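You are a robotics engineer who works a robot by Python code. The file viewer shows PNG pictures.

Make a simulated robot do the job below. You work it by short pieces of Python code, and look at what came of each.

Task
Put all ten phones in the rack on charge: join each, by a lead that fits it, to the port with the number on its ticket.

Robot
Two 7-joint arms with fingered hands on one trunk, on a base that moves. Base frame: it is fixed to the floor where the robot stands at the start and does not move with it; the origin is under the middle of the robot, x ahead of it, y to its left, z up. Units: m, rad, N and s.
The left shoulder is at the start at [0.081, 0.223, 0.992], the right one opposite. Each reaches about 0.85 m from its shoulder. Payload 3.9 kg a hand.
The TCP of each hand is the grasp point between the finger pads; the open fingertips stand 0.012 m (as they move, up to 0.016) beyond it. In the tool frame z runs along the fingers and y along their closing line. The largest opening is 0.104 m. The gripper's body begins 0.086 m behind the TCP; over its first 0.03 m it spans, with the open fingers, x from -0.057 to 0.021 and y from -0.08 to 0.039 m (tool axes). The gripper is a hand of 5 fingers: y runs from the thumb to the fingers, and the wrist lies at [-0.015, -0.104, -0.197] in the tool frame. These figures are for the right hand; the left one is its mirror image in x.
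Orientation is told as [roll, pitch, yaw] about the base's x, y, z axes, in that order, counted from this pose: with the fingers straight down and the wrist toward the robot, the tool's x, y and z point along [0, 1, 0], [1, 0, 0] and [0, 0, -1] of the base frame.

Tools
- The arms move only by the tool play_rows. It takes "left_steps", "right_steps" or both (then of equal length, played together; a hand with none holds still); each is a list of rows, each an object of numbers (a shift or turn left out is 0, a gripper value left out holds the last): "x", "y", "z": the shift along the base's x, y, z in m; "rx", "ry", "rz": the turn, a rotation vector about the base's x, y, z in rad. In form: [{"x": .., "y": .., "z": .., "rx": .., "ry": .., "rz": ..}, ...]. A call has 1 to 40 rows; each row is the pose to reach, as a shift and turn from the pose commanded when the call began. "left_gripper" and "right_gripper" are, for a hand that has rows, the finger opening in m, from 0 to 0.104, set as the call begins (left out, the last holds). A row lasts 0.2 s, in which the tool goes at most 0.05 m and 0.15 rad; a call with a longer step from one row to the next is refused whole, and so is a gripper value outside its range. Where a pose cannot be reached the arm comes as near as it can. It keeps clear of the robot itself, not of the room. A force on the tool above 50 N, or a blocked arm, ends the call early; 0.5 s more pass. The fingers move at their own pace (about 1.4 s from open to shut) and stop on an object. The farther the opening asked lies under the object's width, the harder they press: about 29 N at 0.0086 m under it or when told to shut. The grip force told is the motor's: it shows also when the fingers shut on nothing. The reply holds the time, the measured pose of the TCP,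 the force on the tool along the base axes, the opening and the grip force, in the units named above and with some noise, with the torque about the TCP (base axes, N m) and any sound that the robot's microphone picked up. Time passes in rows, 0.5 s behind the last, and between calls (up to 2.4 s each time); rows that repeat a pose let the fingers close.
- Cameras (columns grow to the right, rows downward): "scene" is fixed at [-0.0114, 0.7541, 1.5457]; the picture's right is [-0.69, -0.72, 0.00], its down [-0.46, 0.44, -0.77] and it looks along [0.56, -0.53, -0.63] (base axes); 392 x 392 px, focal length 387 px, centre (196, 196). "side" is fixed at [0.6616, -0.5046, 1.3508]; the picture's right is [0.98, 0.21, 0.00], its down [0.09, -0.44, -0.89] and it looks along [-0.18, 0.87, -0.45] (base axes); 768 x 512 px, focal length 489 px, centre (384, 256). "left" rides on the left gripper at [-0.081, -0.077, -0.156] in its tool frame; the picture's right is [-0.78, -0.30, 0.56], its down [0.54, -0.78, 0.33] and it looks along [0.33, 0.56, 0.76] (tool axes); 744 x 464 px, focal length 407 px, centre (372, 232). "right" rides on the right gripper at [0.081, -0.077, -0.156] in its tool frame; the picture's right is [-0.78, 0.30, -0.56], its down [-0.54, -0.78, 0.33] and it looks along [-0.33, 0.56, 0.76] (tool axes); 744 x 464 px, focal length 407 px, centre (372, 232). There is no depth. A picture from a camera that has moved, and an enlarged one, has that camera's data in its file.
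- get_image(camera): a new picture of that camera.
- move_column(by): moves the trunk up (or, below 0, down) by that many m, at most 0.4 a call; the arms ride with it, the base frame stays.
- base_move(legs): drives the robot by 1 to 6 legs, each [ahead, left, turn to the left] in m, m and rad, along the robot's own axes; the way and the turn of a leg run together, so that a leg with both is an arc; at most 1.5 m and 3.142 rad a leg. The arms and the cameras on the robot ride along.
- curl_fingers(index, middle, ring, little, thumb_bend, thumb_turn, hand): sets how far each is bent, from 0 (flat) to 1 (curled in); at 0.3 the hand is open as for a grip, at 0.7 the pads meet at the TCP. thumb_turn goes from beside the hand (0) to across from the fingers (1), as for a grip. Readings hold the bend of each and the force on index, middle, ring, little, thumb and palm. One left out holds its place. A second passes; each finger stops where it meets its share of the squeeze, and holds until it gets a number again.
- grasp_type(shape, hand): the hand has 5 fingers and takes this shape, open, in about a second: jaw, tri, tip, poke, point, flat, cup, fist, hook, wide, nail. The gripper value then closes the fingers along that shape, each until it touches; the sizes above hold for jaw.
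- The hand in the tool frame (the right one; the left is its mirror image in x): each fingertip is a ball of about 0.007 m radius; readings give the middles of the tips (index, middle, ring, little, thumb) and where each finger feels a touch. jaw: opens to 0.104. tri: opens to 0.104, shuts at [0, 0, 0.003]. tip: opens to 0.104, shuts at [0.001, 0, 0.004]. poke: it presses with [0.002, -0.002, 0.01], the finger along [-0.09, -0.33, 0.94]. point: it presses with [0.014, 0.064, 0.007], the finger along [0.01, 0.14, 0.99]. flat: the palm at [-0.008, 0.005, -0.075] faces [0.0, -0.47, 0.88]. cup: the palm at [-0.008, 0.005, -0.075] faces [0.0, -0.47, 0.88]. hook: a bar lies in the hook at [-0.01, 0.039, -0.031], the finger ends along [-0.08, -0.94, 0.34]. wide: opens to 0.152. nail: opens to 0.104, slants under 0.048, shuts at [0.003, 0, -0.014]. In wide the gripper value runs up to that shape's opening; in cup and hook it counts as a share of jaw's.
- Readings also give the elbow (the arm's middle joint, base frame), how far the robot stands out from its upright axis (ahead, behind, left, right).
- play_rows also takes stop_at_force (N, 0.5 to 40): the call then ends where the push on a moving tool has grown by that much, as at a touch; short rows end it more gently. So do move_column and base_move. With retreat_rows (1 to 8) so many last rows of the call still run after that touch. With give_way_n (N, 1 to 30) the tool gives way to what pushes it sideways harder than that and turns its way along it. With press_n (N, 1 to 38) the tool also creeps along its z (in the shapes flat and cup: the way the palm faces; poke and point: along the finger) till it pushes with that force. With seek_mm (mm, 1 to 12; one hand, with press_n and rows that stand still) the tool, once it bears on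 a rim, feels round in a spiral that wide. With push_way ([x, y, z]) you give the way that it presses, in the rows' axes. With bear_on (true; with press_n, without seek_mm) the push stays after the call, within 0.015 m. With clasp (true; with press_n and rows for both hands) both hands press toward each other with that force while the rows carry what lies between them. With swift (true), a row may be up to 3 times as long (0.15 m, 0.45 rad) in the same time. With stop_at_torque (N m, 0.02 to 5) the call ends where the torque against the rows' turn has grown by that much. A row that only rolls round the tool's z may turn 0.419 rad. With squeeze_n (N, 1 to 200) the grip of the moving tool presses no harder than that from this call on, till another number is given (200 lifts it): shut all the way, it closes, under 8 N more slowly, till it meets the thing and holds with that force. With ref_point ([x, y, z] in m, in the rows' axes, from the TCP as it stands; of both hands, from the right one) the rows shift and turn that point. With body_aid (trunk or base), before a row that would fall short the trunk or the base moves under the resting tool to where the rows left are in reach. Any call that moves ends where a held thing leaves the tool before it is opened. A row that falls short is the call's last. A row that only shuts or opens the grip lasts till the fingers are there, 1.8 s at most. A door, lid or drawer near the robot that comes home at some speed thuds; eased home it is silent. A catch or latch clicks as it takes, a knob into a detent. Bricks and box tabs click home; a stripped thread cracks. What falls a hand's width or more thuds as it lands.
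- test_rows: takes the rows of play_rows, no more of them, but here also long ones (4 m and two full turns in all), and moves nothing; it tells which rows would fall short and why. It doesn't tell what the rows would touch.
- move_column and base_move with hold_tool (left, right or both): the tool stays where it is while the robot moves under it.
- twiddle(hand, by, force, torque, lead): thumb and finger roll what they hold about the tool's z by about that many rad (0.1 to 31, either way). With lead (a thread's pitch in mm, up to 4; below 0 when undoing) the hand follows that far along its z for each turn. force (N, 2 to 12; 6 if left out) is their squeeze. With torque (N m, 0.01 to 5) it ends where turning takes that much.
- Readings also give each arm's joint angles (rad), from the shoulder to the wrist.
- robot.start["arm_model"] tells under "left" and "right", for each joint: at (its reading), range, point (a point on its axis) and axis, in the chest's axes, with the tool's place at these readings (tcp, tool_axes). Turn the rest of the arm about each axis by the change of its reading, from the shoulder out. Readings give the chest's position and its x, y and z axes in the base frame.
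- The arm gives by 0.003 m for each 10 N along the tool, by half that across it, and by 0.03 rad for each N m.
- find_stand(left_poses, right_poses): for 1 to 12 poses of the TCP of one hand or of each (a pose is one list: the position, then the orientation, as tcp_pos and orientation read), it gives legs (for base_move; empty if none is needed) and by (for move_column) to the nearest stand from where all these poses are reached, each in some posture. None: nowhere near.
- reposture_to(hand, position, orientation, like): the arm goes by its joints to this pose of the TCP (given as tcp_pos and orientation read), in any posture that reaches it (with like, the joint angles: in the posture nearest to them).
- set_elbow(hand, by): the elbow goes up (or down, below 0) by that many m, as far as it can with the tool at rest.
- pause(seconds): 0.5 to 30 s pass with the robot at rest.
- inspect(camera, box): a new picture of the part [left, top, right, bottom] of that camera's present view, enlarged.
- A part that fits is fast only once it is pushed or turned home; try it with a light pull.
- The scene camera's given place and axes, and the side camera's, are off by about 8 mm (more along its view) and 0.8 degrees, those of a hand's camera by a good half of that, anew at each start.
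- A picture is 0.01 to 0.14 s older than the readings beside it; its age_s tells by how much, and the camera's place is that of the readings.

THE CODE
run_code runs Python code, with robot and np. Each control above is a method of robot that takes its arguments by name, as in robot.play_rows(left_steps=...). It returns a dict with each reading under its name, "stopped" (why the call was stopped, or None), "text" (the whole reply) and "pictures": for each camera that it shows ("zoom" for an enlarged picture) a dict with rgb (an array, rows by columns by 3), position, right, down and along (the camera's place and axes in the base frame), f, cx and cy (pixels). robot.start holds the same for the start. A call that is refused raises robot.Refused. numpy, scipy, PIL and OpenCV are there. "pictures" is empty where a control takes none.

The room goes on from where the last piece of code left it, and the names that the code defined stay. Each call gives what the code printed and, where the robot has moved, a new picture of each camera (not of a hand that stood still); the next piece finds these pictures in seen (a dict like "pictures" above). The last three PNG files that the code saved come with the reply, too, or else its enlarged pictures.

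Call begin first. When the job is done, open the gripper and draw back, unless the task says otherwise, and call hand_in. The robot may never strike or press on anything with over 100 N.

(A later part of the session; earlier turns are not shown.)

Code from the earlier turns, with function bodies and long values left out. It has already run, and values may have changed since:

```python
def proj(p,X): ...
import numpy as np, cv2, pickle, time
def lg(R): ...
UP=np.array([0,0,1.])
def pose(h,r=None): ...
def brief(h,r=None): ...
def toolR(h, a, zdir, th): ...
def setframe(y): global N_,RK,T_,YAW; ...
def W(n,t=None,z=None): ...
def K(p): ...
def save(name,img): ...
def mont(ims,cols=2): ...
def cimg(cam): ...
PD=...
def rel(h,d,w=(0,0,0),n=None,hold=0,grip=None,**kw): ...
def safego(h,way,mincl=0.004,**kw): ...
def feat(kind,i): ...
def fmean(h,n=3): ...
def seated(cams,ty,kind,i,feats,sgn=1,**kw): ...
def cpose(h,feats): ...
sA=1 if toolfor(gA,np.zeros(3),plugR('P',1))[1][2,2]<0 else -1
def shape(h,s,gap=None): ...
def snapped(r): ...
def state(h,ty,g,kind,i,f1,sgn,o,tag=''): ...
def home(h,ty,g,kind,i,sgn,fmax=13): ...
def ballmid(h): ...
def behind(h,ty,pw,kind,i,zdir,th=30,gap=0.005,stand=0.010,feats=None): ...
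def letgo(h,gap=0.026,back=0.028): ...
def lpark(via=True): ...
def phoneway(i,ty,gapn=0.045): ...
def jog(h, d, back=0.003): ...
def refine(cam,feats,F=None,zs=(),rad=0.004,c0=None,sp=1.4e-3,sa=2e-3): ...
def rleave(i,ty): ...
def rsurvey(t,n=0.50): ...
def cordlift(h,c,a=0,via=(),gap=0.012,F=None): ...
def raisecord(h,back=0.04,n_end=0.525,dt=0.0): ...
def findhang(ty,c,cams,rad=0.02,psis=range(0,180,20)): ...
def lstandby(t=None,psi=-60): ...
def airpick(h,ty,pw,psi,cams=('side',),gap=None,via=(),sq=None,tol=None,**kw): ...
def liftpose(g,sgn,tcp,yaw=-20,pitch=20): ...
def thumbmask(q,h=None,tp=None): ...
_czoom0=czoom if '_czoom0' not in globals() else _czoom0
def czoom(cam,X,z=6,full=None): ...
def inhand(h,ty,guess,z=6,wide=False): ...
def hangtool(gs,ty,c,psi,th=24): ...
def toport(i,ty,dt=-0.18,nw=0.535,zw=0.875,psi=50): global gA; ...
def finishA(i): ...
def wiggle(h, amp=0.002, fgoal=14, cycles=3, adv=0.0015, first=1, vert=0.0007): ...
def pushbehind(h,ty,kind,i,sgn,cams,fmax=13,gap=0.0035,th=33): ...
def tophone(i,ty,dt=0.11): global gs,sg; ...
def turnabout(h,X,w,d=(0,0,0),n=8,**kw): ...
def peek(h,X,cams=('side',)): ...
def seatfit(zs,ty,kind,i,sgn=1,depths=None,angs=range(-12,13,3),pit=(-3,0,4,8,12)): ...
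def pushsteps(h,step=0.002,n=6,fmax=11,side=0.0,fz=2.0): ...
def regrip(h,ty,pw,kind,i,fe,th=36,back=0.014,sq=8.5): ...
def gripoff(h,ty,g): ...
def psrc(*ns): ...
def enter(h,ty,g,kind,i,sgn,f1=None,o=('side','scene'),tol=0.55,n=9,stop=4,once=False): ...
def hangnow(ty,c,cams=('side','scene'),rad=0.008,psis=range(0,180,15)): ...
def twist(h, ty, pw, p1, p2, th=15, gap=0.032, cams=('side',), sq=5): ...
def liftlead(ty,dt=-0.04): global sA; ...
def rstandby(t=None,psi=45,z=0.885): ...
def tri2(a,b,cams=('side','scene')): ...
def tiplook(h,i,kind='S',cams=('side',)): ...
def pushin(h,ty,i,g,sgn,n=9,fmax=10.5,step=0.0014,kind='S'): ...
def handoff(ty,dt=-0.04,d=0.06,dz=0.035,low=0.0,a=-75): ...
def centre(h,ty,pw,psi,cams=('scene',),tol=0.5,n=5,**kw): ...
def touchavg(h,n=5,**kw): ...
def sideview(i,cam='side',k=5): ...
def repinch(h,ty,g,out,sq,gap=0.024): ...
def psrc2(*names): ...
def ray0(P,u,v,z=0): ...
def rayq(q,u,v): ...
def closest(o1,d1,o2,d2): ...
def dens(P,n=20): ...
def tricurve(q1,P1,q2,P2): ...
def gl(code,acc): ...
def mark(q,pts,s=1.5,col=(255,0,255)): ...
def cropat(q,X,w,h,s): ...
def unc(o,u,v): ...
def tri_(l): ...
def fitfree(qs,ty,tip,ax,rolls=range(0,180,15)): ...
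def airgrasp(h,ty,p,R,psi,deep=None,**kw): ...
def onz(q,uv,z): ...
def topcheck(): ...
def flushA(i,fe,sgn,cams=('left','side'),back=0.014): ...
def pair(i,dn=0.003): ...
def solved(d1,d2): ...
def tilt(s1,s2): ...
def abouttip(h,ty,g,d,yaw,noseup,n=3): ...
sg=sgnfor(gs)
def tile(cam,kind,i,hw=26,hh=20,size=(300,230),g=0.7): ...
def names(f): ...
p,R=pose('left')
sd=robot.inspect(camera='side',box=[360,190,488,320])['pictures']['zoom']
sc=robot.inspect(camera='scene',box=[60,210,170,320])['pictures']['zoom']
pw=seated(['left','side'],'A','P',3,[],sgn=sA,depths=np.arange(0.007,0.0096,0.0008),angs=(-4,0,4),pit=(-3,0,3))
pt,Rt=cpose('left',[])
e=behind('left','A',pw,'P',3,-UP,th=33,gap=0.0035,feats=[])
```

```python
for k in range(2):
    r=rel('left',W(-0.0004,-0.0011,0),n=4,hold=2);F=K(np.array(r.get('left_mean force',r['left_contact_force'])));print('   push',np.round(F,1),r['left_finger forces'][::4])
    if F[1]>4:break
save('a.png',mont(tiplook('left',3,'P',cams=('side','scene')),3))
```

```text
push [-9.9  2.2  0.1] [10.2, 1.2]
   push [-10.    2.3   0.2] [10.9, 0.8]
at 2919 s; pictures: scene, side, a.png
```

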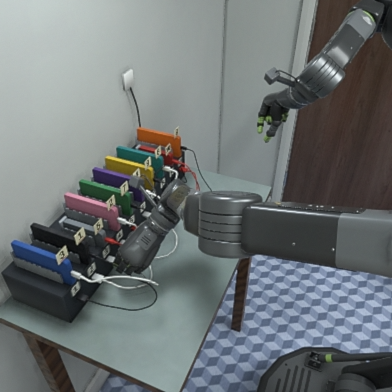

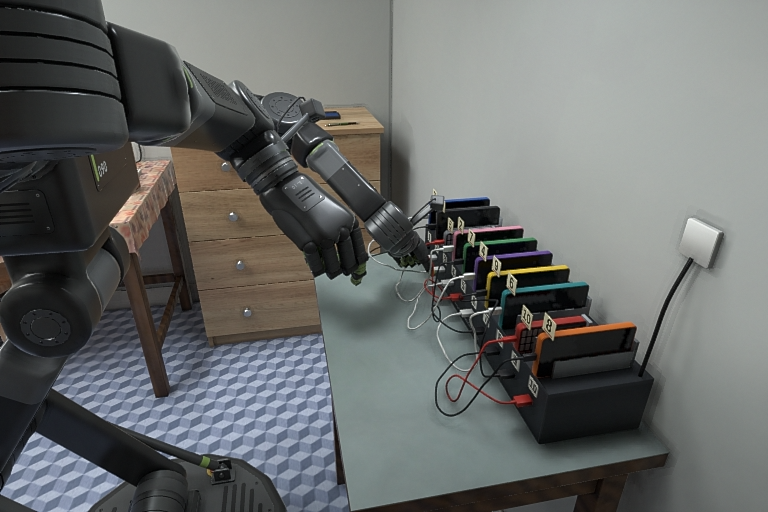

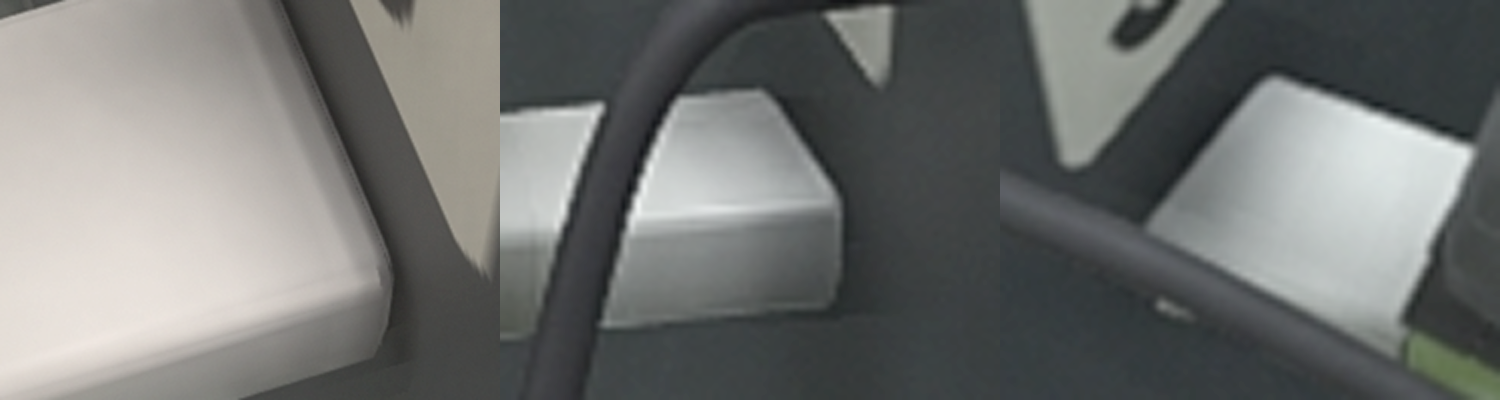

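```python
rel('left',W(-0.004,0.001,0),n=4,hold=1)
rel('left',W(-0.001,0.001,0),n=1,hold=5,grip=0.018)
p,R=pose('left');print(K(p),brief('left'))
r=rel('left',W(0.662,0.196,0.839)-p,n=10,hold=1,stop_at_force=2)
print(brief('left'))
sd=robot.inspect(camera='side',box=[360,190,488,320])['pictures']['zoom'];sc=robot.inspect(camera='scene',box=[60,210,170,320])['pictures']['zoom']
save('a.png',mont([sd['rgb'],cv2.resize(sc['rgb'],(768,512),interpolation=cv2.INTER_CUBIC)],2))
save('b.png',mont(tiplook('left',3,'P',cams=('side','scene')),3))
```

```text
[0.7043 0.1963 0.8361] left p=[0.5698 0.4582 0.8361] o=[-0.577  0.003  1.971] F=[-0.31, 0.22, 0.01] gap=0.0191 grip=0.0 ff=[0.0, 0.1, 0.0, 0.1, 0.0, 0.1] q=[1.381, 0.033, -2.1, 0.941, -2.22, 1.396, -0.15] stop=None
left p=[0.5305 0.4404 0.8372] o=[-0.577  0.003  1.971] F=[-0.8, 0.1, 0.3] gap=0.0191 grip=0.0 ff=[0.0, 0.0, 0.0, 0.1, 0.0, 0.1] q=[1.419, 0.112, -2.114, 1.196, -2.239, 1.492, -0.009] stop=None
at 2924 s; pictures: scene, left, side, a.png, b.png
```

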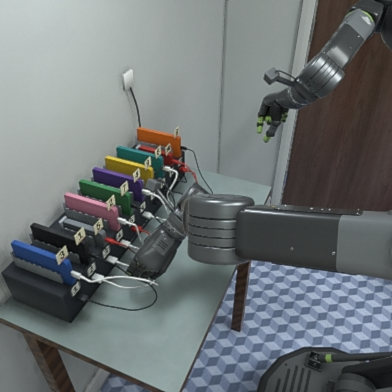

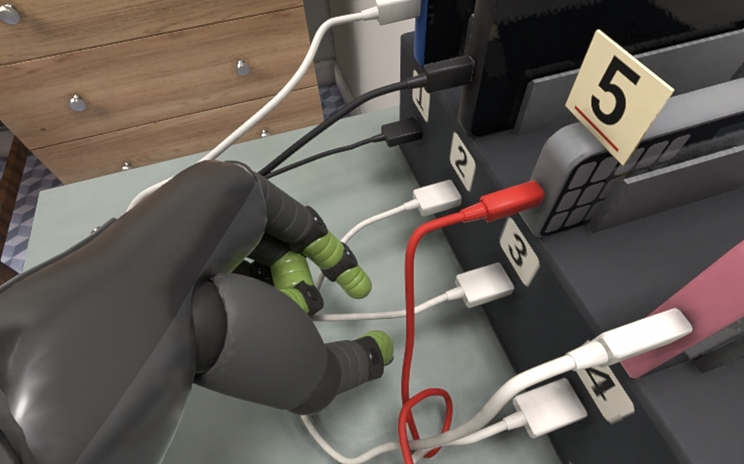

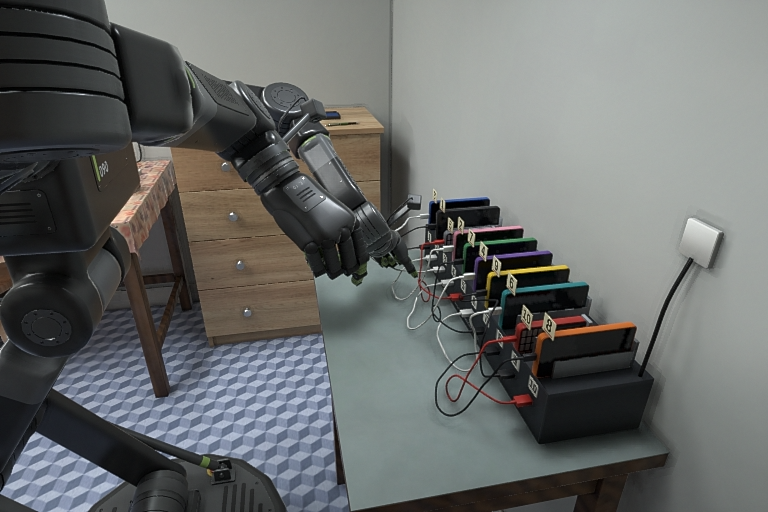

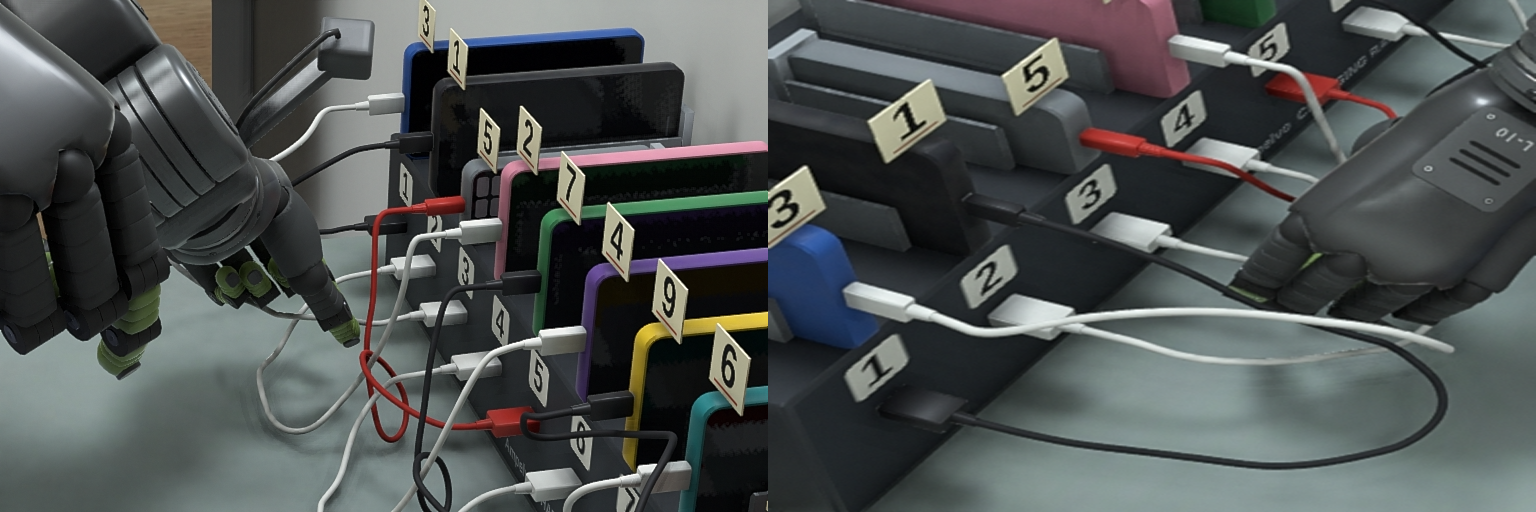

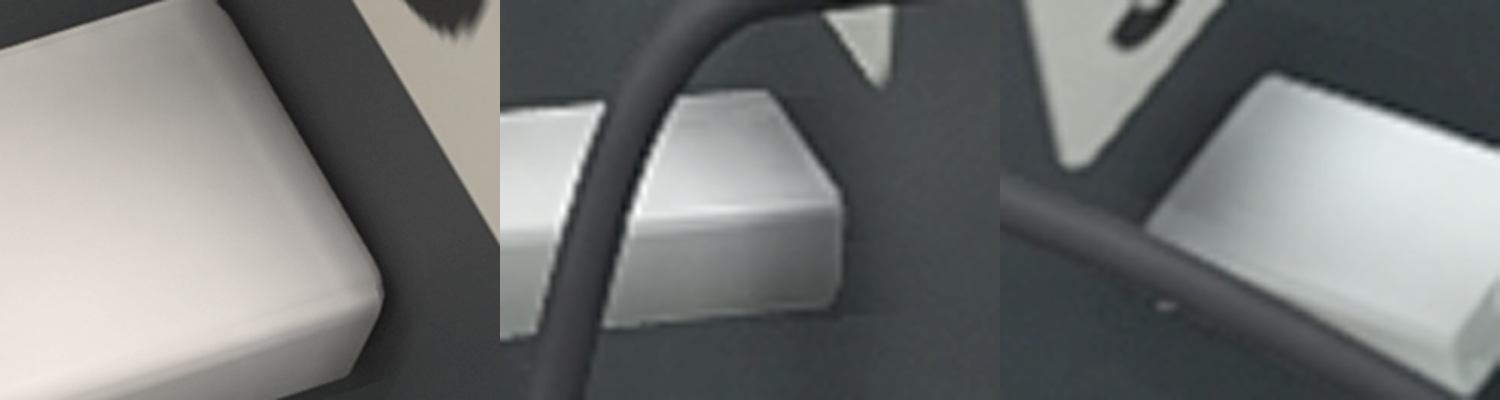

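```python
p,R=pose('left')
r=rel('left',W(0.640,0.190,0.885)-p,n=8,hold=1,stop_at_force=2);print(brief('left'))
p,R=pose('left')
r=rel('left',W(0.64,0.19,0.96)-p,n=5,hold=1,stop_at_force=2);print(brief('left'))
def htile(cam,kind,i,full,size=(375,290),half=0.014):
    X=feat(kind,i)-N_*0.003
    u,v=proj(full,X)
    if not(10<u<734 and 10<v<454):return np.zeros((size[1],size[0],3),np.uint8)
    q=_czoom0(cam,X,6,full);u,v=proj(q,X);u=int(u);v=int(v)
    s=q['f']/((X-np.array(q['position']))@np.array(q['along']))*half
    hw=min(int(s),290);hh=int(hw*size[1]/size[0])
    H,Wd=q['rgb'].shape[:2];u=int(np.clip(u,hw,Wd-hw));v=int(np.clip(v,hh,H-hh))
    a=cv2.resize(q['rgb'][v-hh:v+hh,u-hw:u+hw],size,interpolation=cv2.INTER_CUBIC);a=(255*(a/255.)**0.7).astype(np.uint8).copy()
    cv2.putText(a,'%s%d'%(kind,i),(4,22),cv2.FONT_HERSHEY_SIMPLEX,0.8,(255,255,0),2);return a
F=cimg('left')
save('a.png',mont([htile('left',k,i,F) for k in 'SP' for i in (1,2,3,4)],4))
```

```text
left p=[0.5132 0.4284 0.8871] o=[-0.577  0.003  1.971] F=[0.4, 0.0, 0.0] gap=0.0191 grip=0.0 ff=[0.0, 0.0, 0.1, 0.1, 0.0, 0.0] q=[1.52, 0.164, -2.077, 1.395, -2.196, 1.606, 0.035] stop=None
left p=[0.5129 0.4289 0.9604] o=[-0.575  0.003  1.971] F=[-0.1, -0.9, -0.8] gap=0.0191 grip=0.0 ff=[0.0, 0.0, 0.0, 0.1, 0.0, 0.0] q=[1.653, 0.215, -2.014, 1.508, -2.117, 1.691, -0.014] stop=None
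at 2930 s; pictures: scene, left, side, a.png
```

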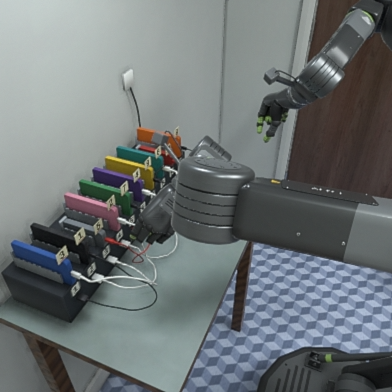

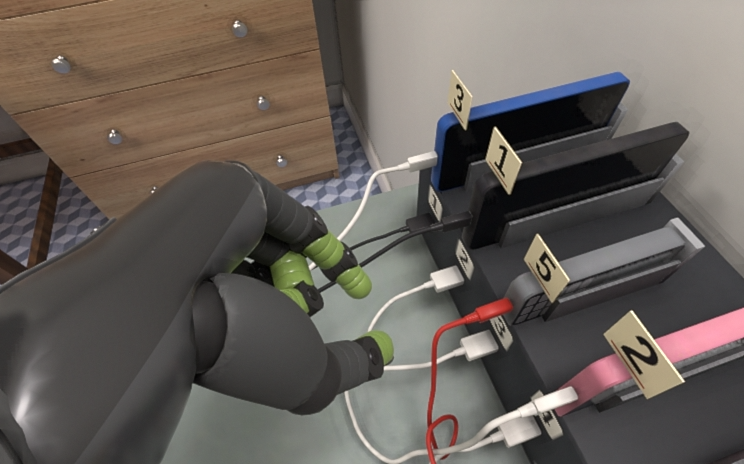

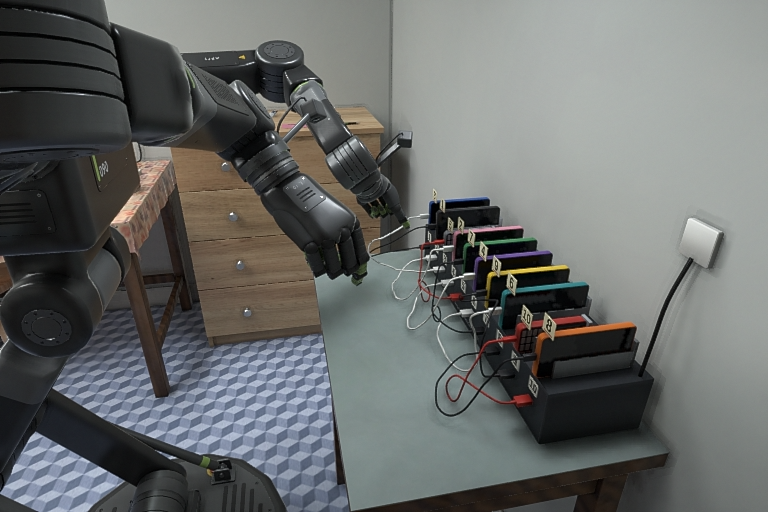

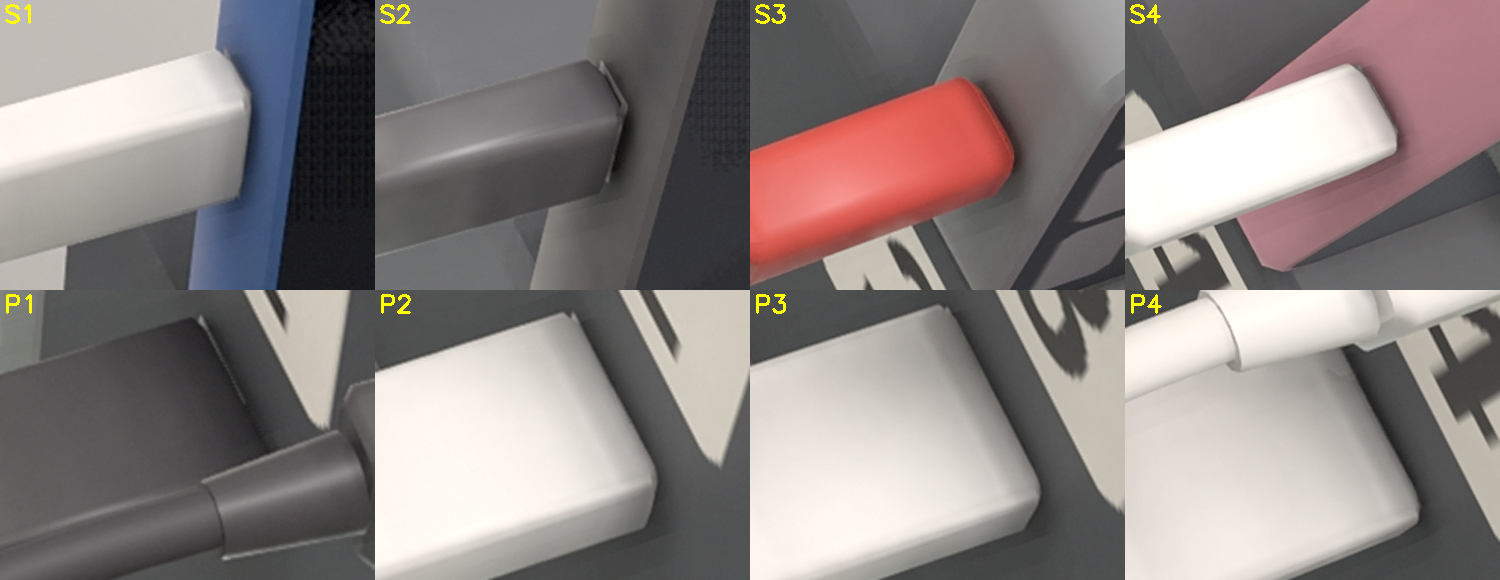

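```python
p,R=pose('right')
r=safego('right',[(W(0.44,-0.33,1.06),R)],hold=1)
Rg=toolR('left',N_,-UP,33)
r=safego('left',[(W(0.645,0.17,0.985),Rg),(W(0.65,0.02,0.985),Rg)],hold=1);print(brief('left'))
F=cimg('left')
save('a.png',mont([htile('left',k,i,F) for k in 'SP' for i in (4,5,6,7)],4))
```

```text
left p=[0.5898 0.2743 0.9864] o=[-0.575  0.002  1.98 ] F=[-0.5, 0.2, 0.1] gap=0.0191 grip=0.1 ff=[0.0, 0.1, 0.0, 0.1, 0.0, 0.1] q=[1.485, -0.276, -1.728, 0.894, -2.274, 1.852, -0.234] stop=None
at 2935 s; pictures: scene, right, left, side, a.png
```

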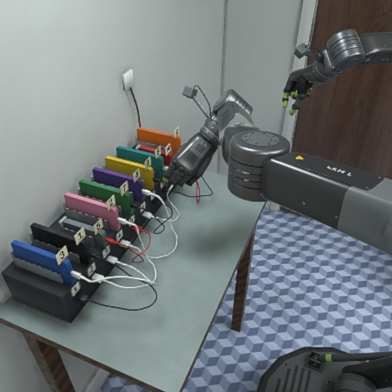

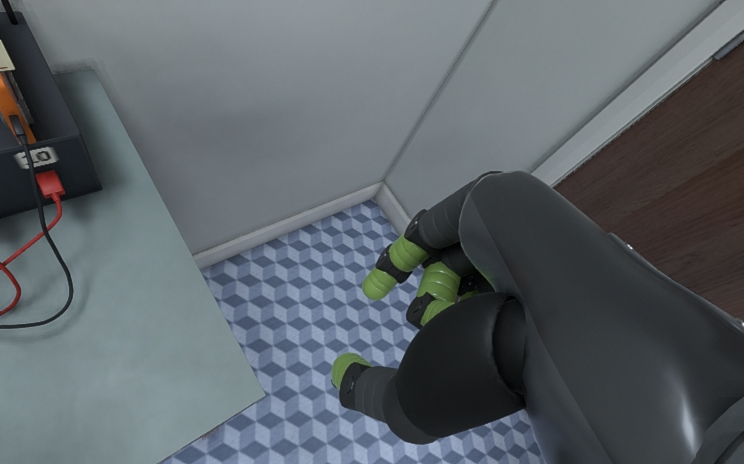

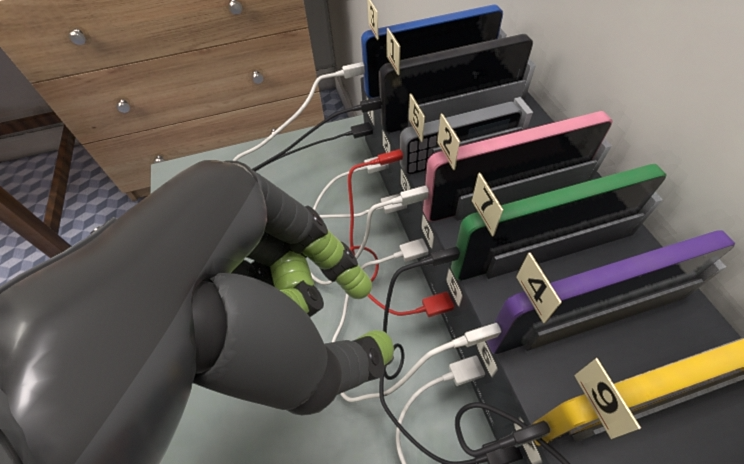

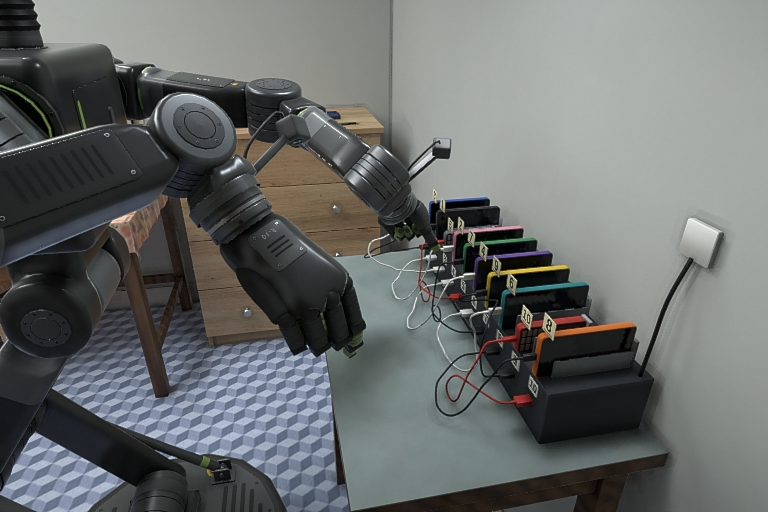

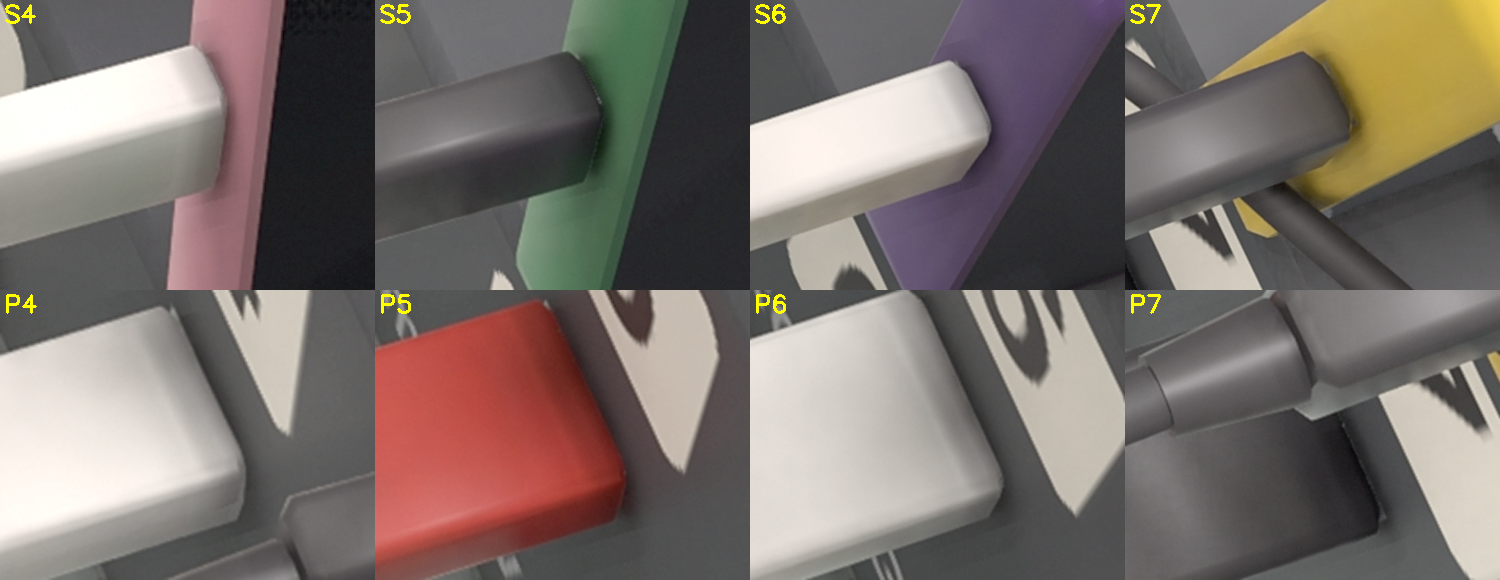

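```python
r=safego('left',[(W(0.62,0.26,1.0),Rg)],hold=1);print(brief('left'))
Rr=toolR('right',N_,-UP,33)
r=safego('right',[(W(0.52,-0.22,1.04),toolR('right',N_*0.95+T_*0.3,-UP,26)),(W(0.63,-0.12,0.985),Rr)],hold=1);print(brief('right'))
F=cimg('right')
save('a.png',mont([htile('right',k,i,F) for k in 'SP' for i in (7,8,9,10)],4))
```

```text
left p=[0.4689 0.4805 0.9978] o=[-0.575  0.     1.977] F=[0.2, -0.5, 0.4] gap=0.0191 grip=0.0 ff=[0.1, 0.0, 0.0, 0.0, 0.0, 0.0] q=[1.676, 0.452, -1.915, 1.726, -2.19, 1.784, -0.08] stop=None
right p=[0.6279 0.1367 0.9857] o=[ 0.58  -0.003 -1.165] F=[0.5, 0.5, 0.0] gap=0.0297 grip=0.1 ff=[0.0, 0.0, 0.0, 0.1, 0.0, 0.0] q=[1.71, 0.431, -2.012, 1.691, -2.171, 1.695, -0.059] stop=None
at 2941 s; pictures: scene, right, left, side, a.png
```

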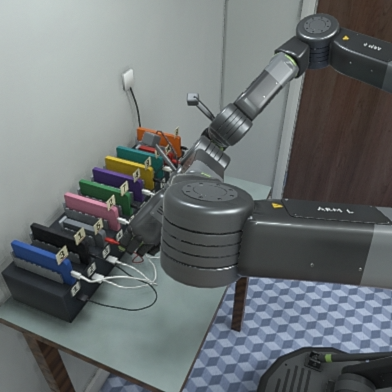

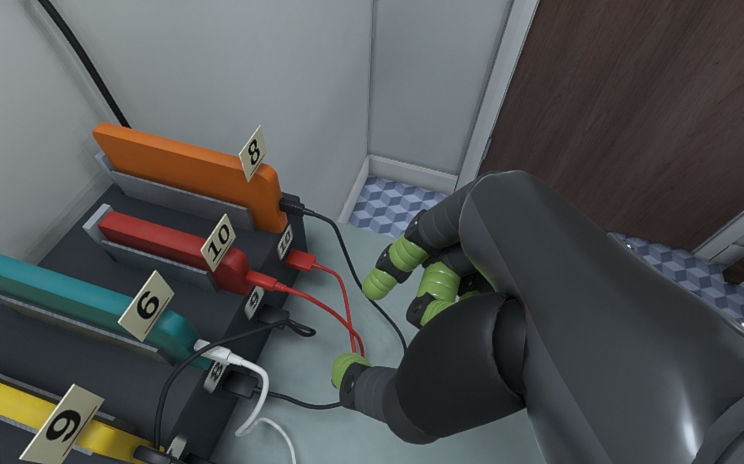

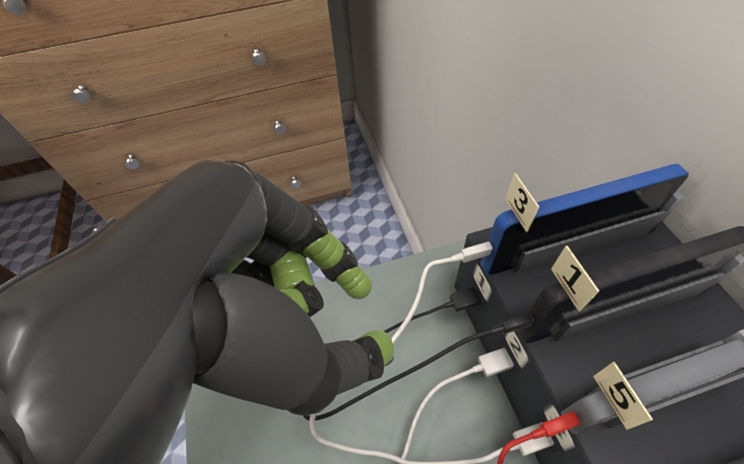

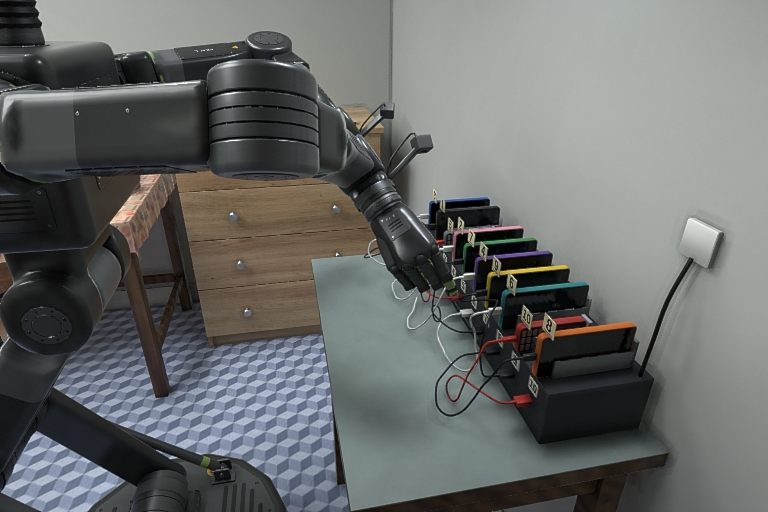

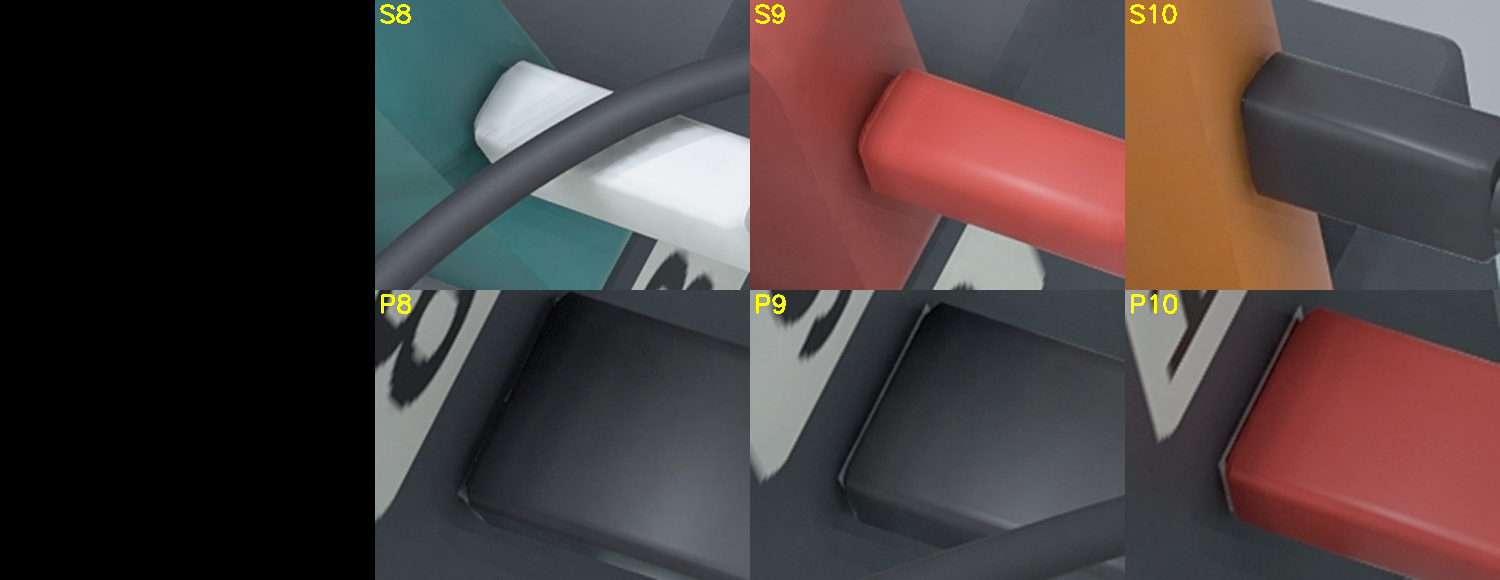

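```python
r=safego('right',[(W(0.58,-0.14,1.02),Rr),(W(0.47,-0.19,1.05),toolR('right',N_*0.8+T_*0.6,-UP,15))],hold=1)
Rg=toolR('left',N_,-UP,38)
rel('left',[0,0,0],n=1,hold=3,grip=0.028)
r=safego('left',[(W(0.685,0.255,0.955),Rg)],hold=1);print(brief('left'))
L=PD['M'][3]*1e-3;best=None
for s_ in (1,):
    pw=seated(['left','side'],'M','S',2,[],sgn=sg,angs=(-4,0,4),pit=(0,4),depths=[L-0.002,L-0.001,L,L+0.0007])
print(PD['M'])
```

```text
left p=[0.526  0.5053 0.9543] o=[-0.662 -0.002  1.97 ] F=[0.3, 0.5, 0.1] gap=0.0277 grip=0.1 ff=[0.0, 0.1, 0.1, 0.1, 0.0, 0.0] q=[1.595, 0.353, -2.0, 1.464, -2.304, 1.597, -0.079] stop=None
refine kept ([], 0, None)
seated? tip n,t,z [ 4.5 -0.2  0. ]  roll,pitchdown,yaw [ 2.  -2.7 -6.5] of 5.5 inl 0.71 score 6.5
[20, 10.8, 6.5, 5.5, 6.85, 1.8, 1.1]
at 2946 s; pictures: scene, right, left, side, a.png
```

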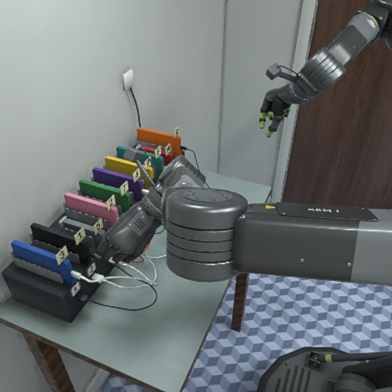

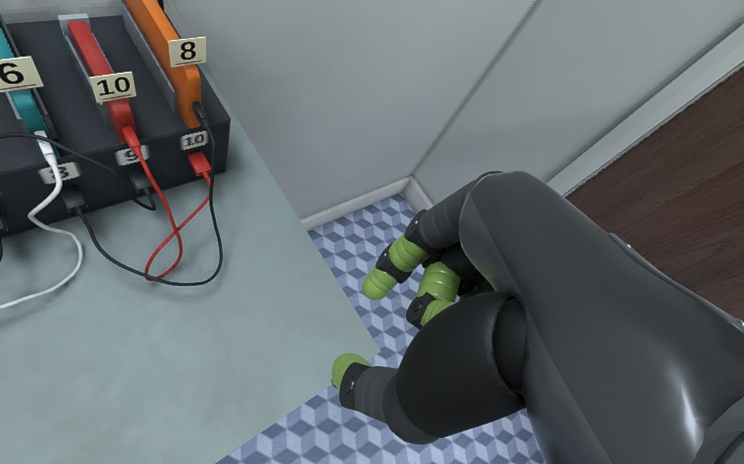

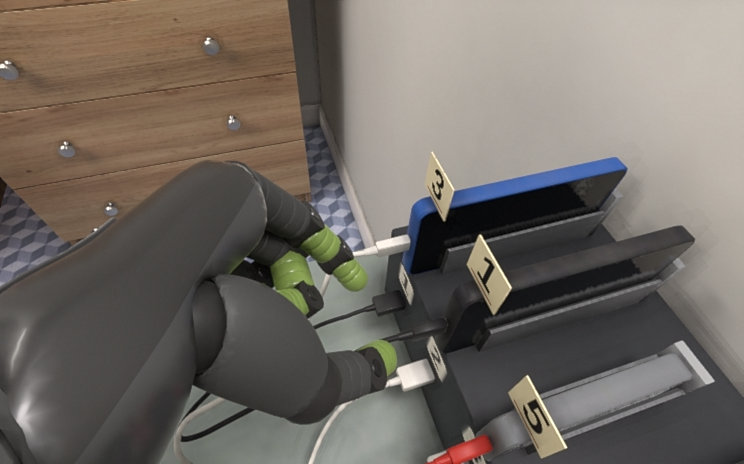

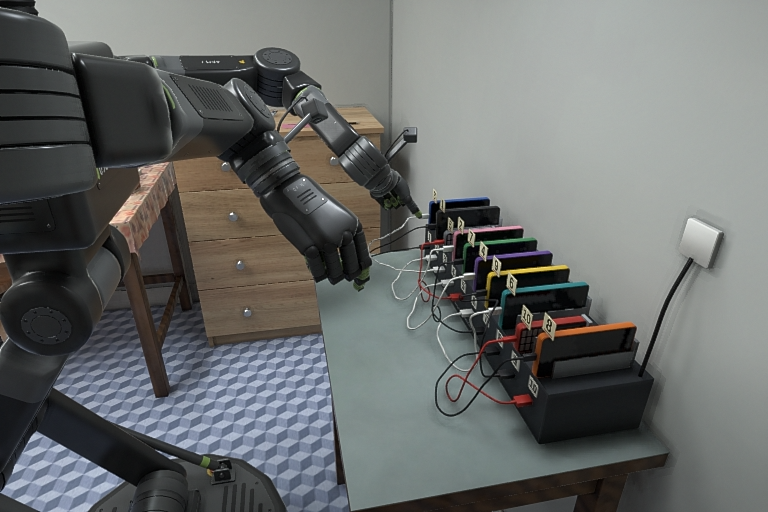

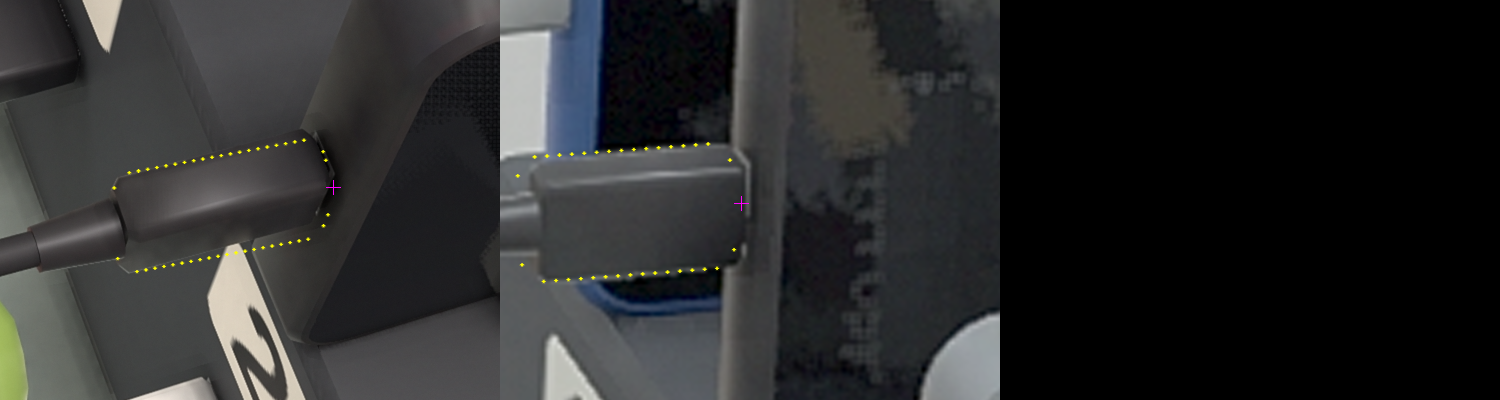

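```python
X=feat('S',2);c=X+W(-0.0165,0.0005,0.0);pg=c-Rg@np.array([0,-0.0012,0.0036])
p,R=pose('left');r=rel('left',pg+W(-0.008,0,0.008)-p,n=6,hold=1,stop_at_force=2);print(brief('left'))
pt,Rt=cpose('left',[]);r=rel('left',pg-pt,lg(Rg@Rt.T),n=5,hold=2,stop_at_force=2);print(brief('left'))
pt,Rt=cpose('left',[]);print(K(pg-pt)*1000)
q=czoom('left',X-N_*0.012,z=4);f=np.array(r['left_fingertips'])
pts=[X,X-N_*0.020,c,pt+Rt@f[0],pt+Rt@f[4],pt+Rt@(f[0]+f[4])/2]
sd=czoom('side',X-N_*0.012)
save('a.png',mont([mark(q,pts,1.0),mark(sd,pts,1.0)[:464,:744]],2))
```

```text
left p=[0.5474 0.5123 0.9221] o=[-0.662 -0.002  1.97 ] F=[0.1, -0.2, 0.2] gap=0.0277 grip=0.0 ff=[0.0, 0.0, 0.1, 0.0, 0.0, 0.0] q=[1.525, 0.293, -2.016, 1.304, -2.332, 1.511, -0.106] stop=None
refine kept ([], 0, None)
left p=[0.5533 0.5191 0.9164] o=[-0.664 -0.005  1.981] F=[-0.01, 0.18, -0.15] gap=0.0277 grip=0.1 ff=[0.1, 0.0, 0.0, 0.0, 0.0, 0.0] q=[1.51, 0.274, -2.016, 1.241, -2.33, 1.489, -0.126] stop=None
refine kept ([], 0, None)
[-0.6356 -1.0598 -1.2534]
at 2950 s; pictures: scene, left, side, a.png
```

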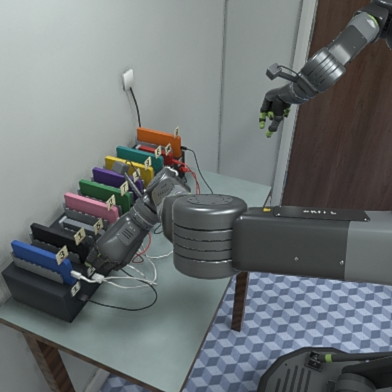

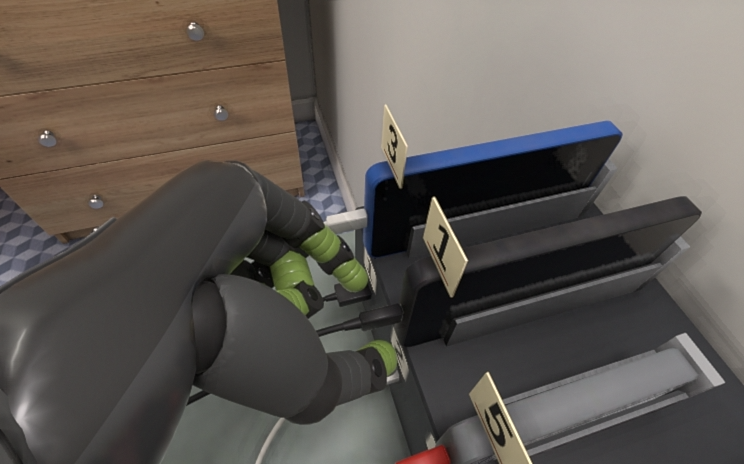

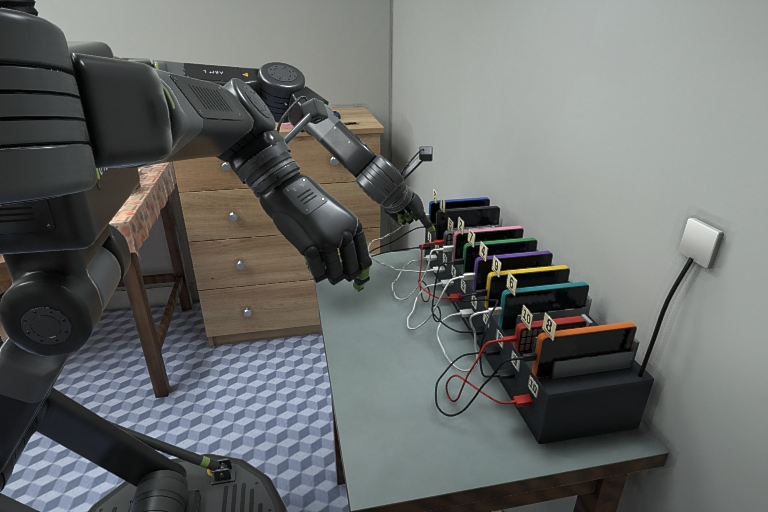

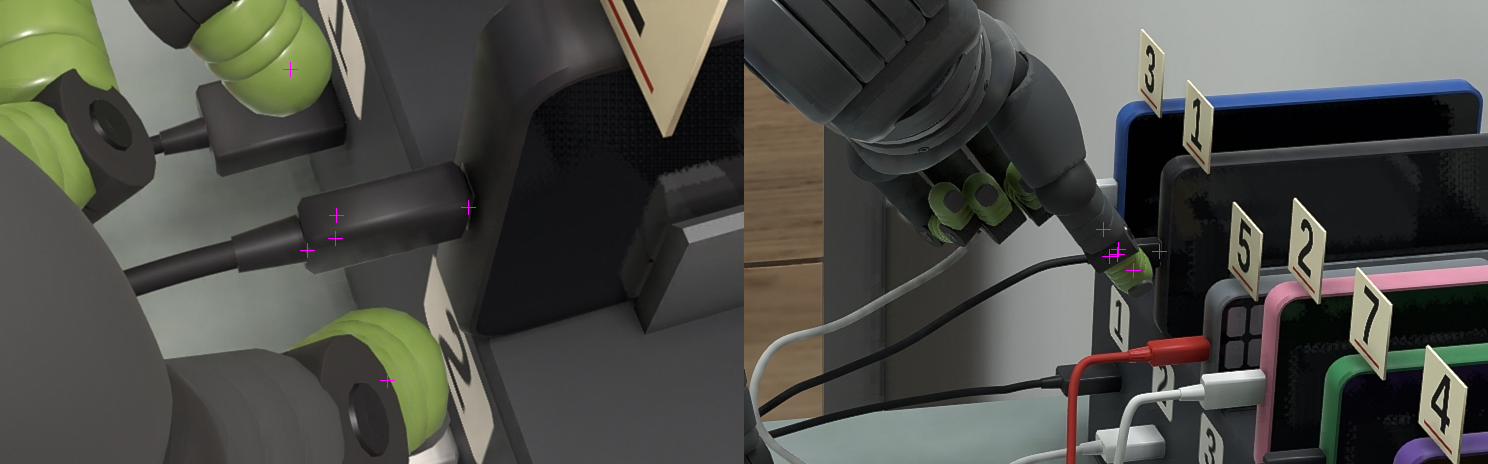

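```python
rel('left',W(0,-0.0002,-0.001),n=3,hold=1)
F0=fmean('left');print(F0)
rel('left',[0,0,0],n=1,hold=8,grip=0.0,squeeze_n=5);r=rel('left',[0,0,0],n=1,hold=3,squeeze_n=8.5);print(brief('left'),r['left_fingertips'][::4],r['left_touch'])
F=fmean('left');print(F-F0)
ims=tiplook('left',2,cams=('side',))
for k in range(4):
    r=rel('left',N_*0.0022,n=4,hold=2);F=K(np.array(r.get('left_mean force',r['left_contact_force'])));print('   push',np.round(F,1),r['left_finger forces'][::4])
    if F[0]<-6.5 or r['stopped']:break
save('a.png',mont(ims+tiplook('left',2,cams=('side',)),2))
```

```text
[-0.0958  0.1826 -0.22  ]
left p=[0.5535 0.5174 0.9147] o=[-0.664 -0.005  1.981] F=[-0.04, -0.83, -0.18] gap=0.0018 grip=8.5 ff=[7.6, 0.1, 0.0, 0.0, 8.1, 0.0] q=[1.508, 0.271, -2.016, 1.237, -2.33, 1.489, -0.126] stop=None [[-0.002, 0.0074, 0.0041], [-0.0004, -0.0089, 0.0025]] [[-0.0003, 0.0036, 0.0033], None, None, None, [-0.0001, -0.0034, 0.0024]]
[-0.2119 -0.8993  0.5   ]
   push [-2.9 -1.2  0.5] [7.4, 8.6]
   push [-5.6 -0.8  0.4] [7.5, 8.7]
   push [-7.6 -0.2  0.6] [8.1, 9.0]
at 2961 s; pictures: scene, left, side, a.png
```

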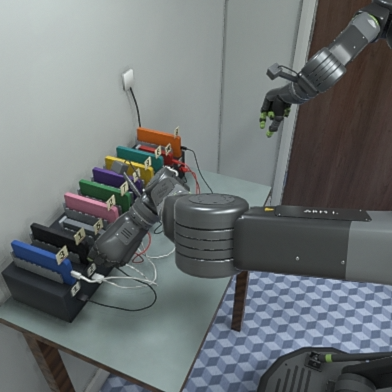

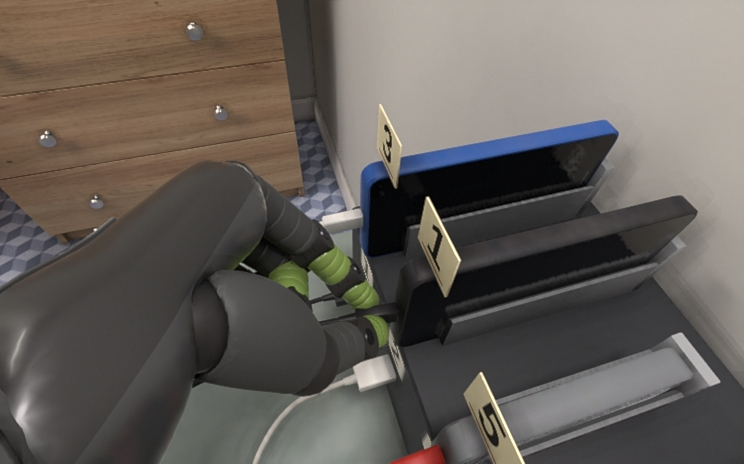

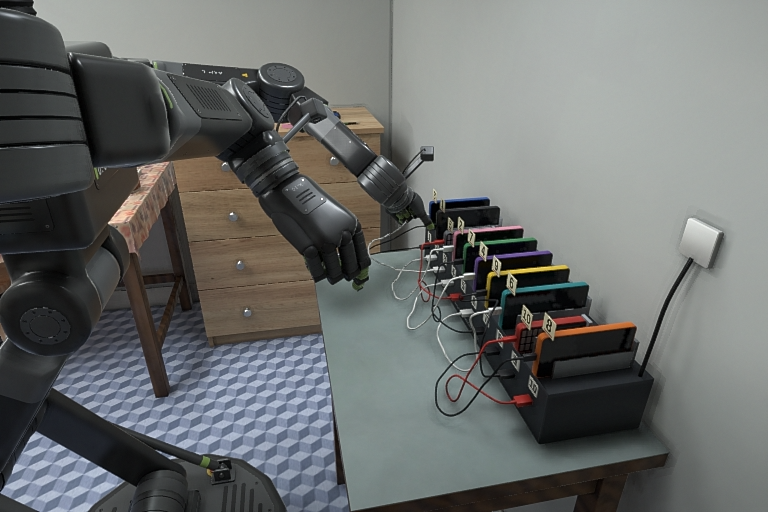

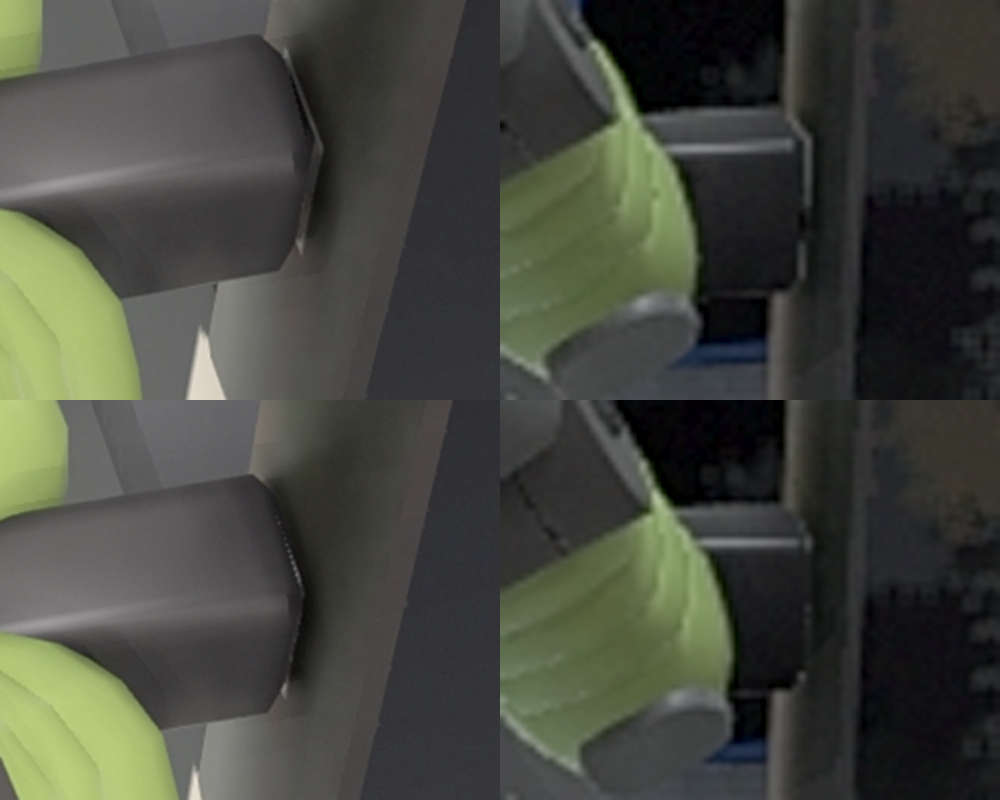

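```python
r=rel('left',N_*0.0015,n=3,hold=2);F=K(np.array(r.get('left_mean force',r['left_contact_force'])));print('   push',np.round(F,1),r['left_finger forces'][::4])
F=fmean('left');print(F)
if F[0]<-2:rel('left',N_*F[0]*0.0004,n=4)
print(fmean('left'))
rel('left',[0,0,0],n=1,hold=6,grip=0.028);r=rel('left',W(-0.03,0,0.045),n=6,hold=1,stop_at_force=3);print(brief('left'))
F=cimg('left')
save('a.png',mont([htile('left','S',2,F),htile('left','S',1,F),htile('left','P',1,F),htile('left','P',2,F),cv2.resize(tile('side','S',2),(375,290)),cv2.resize(tile('side','S',3),(375,290)),cv2.resize(tile('side','P',9),(375,290)),cv2.resize(tile('side','P',10),(375,290))],4))
```

```text
push [-9.4 -0.8  0. ] [7.7, 9.3]
[-8.6366 -1.081   0.44  ]
[-4.2955 -0.855   0.02  ]
left p=[0.5309 0.5094 0.9615] o=[-0.663 -0.003  1.981] F=[-1.0, 0.3, 0.4] gap=0.0279 grip=0.2 ff=[0.0, 0.0, 0.0, 0.0, 0.0, 0.0] q=[1.6, 0.346, -1.99, 1.435, -2.295, 1.597, -0.099] stop=None
at 2970 s; pictures: scene, left, side, a.png
```

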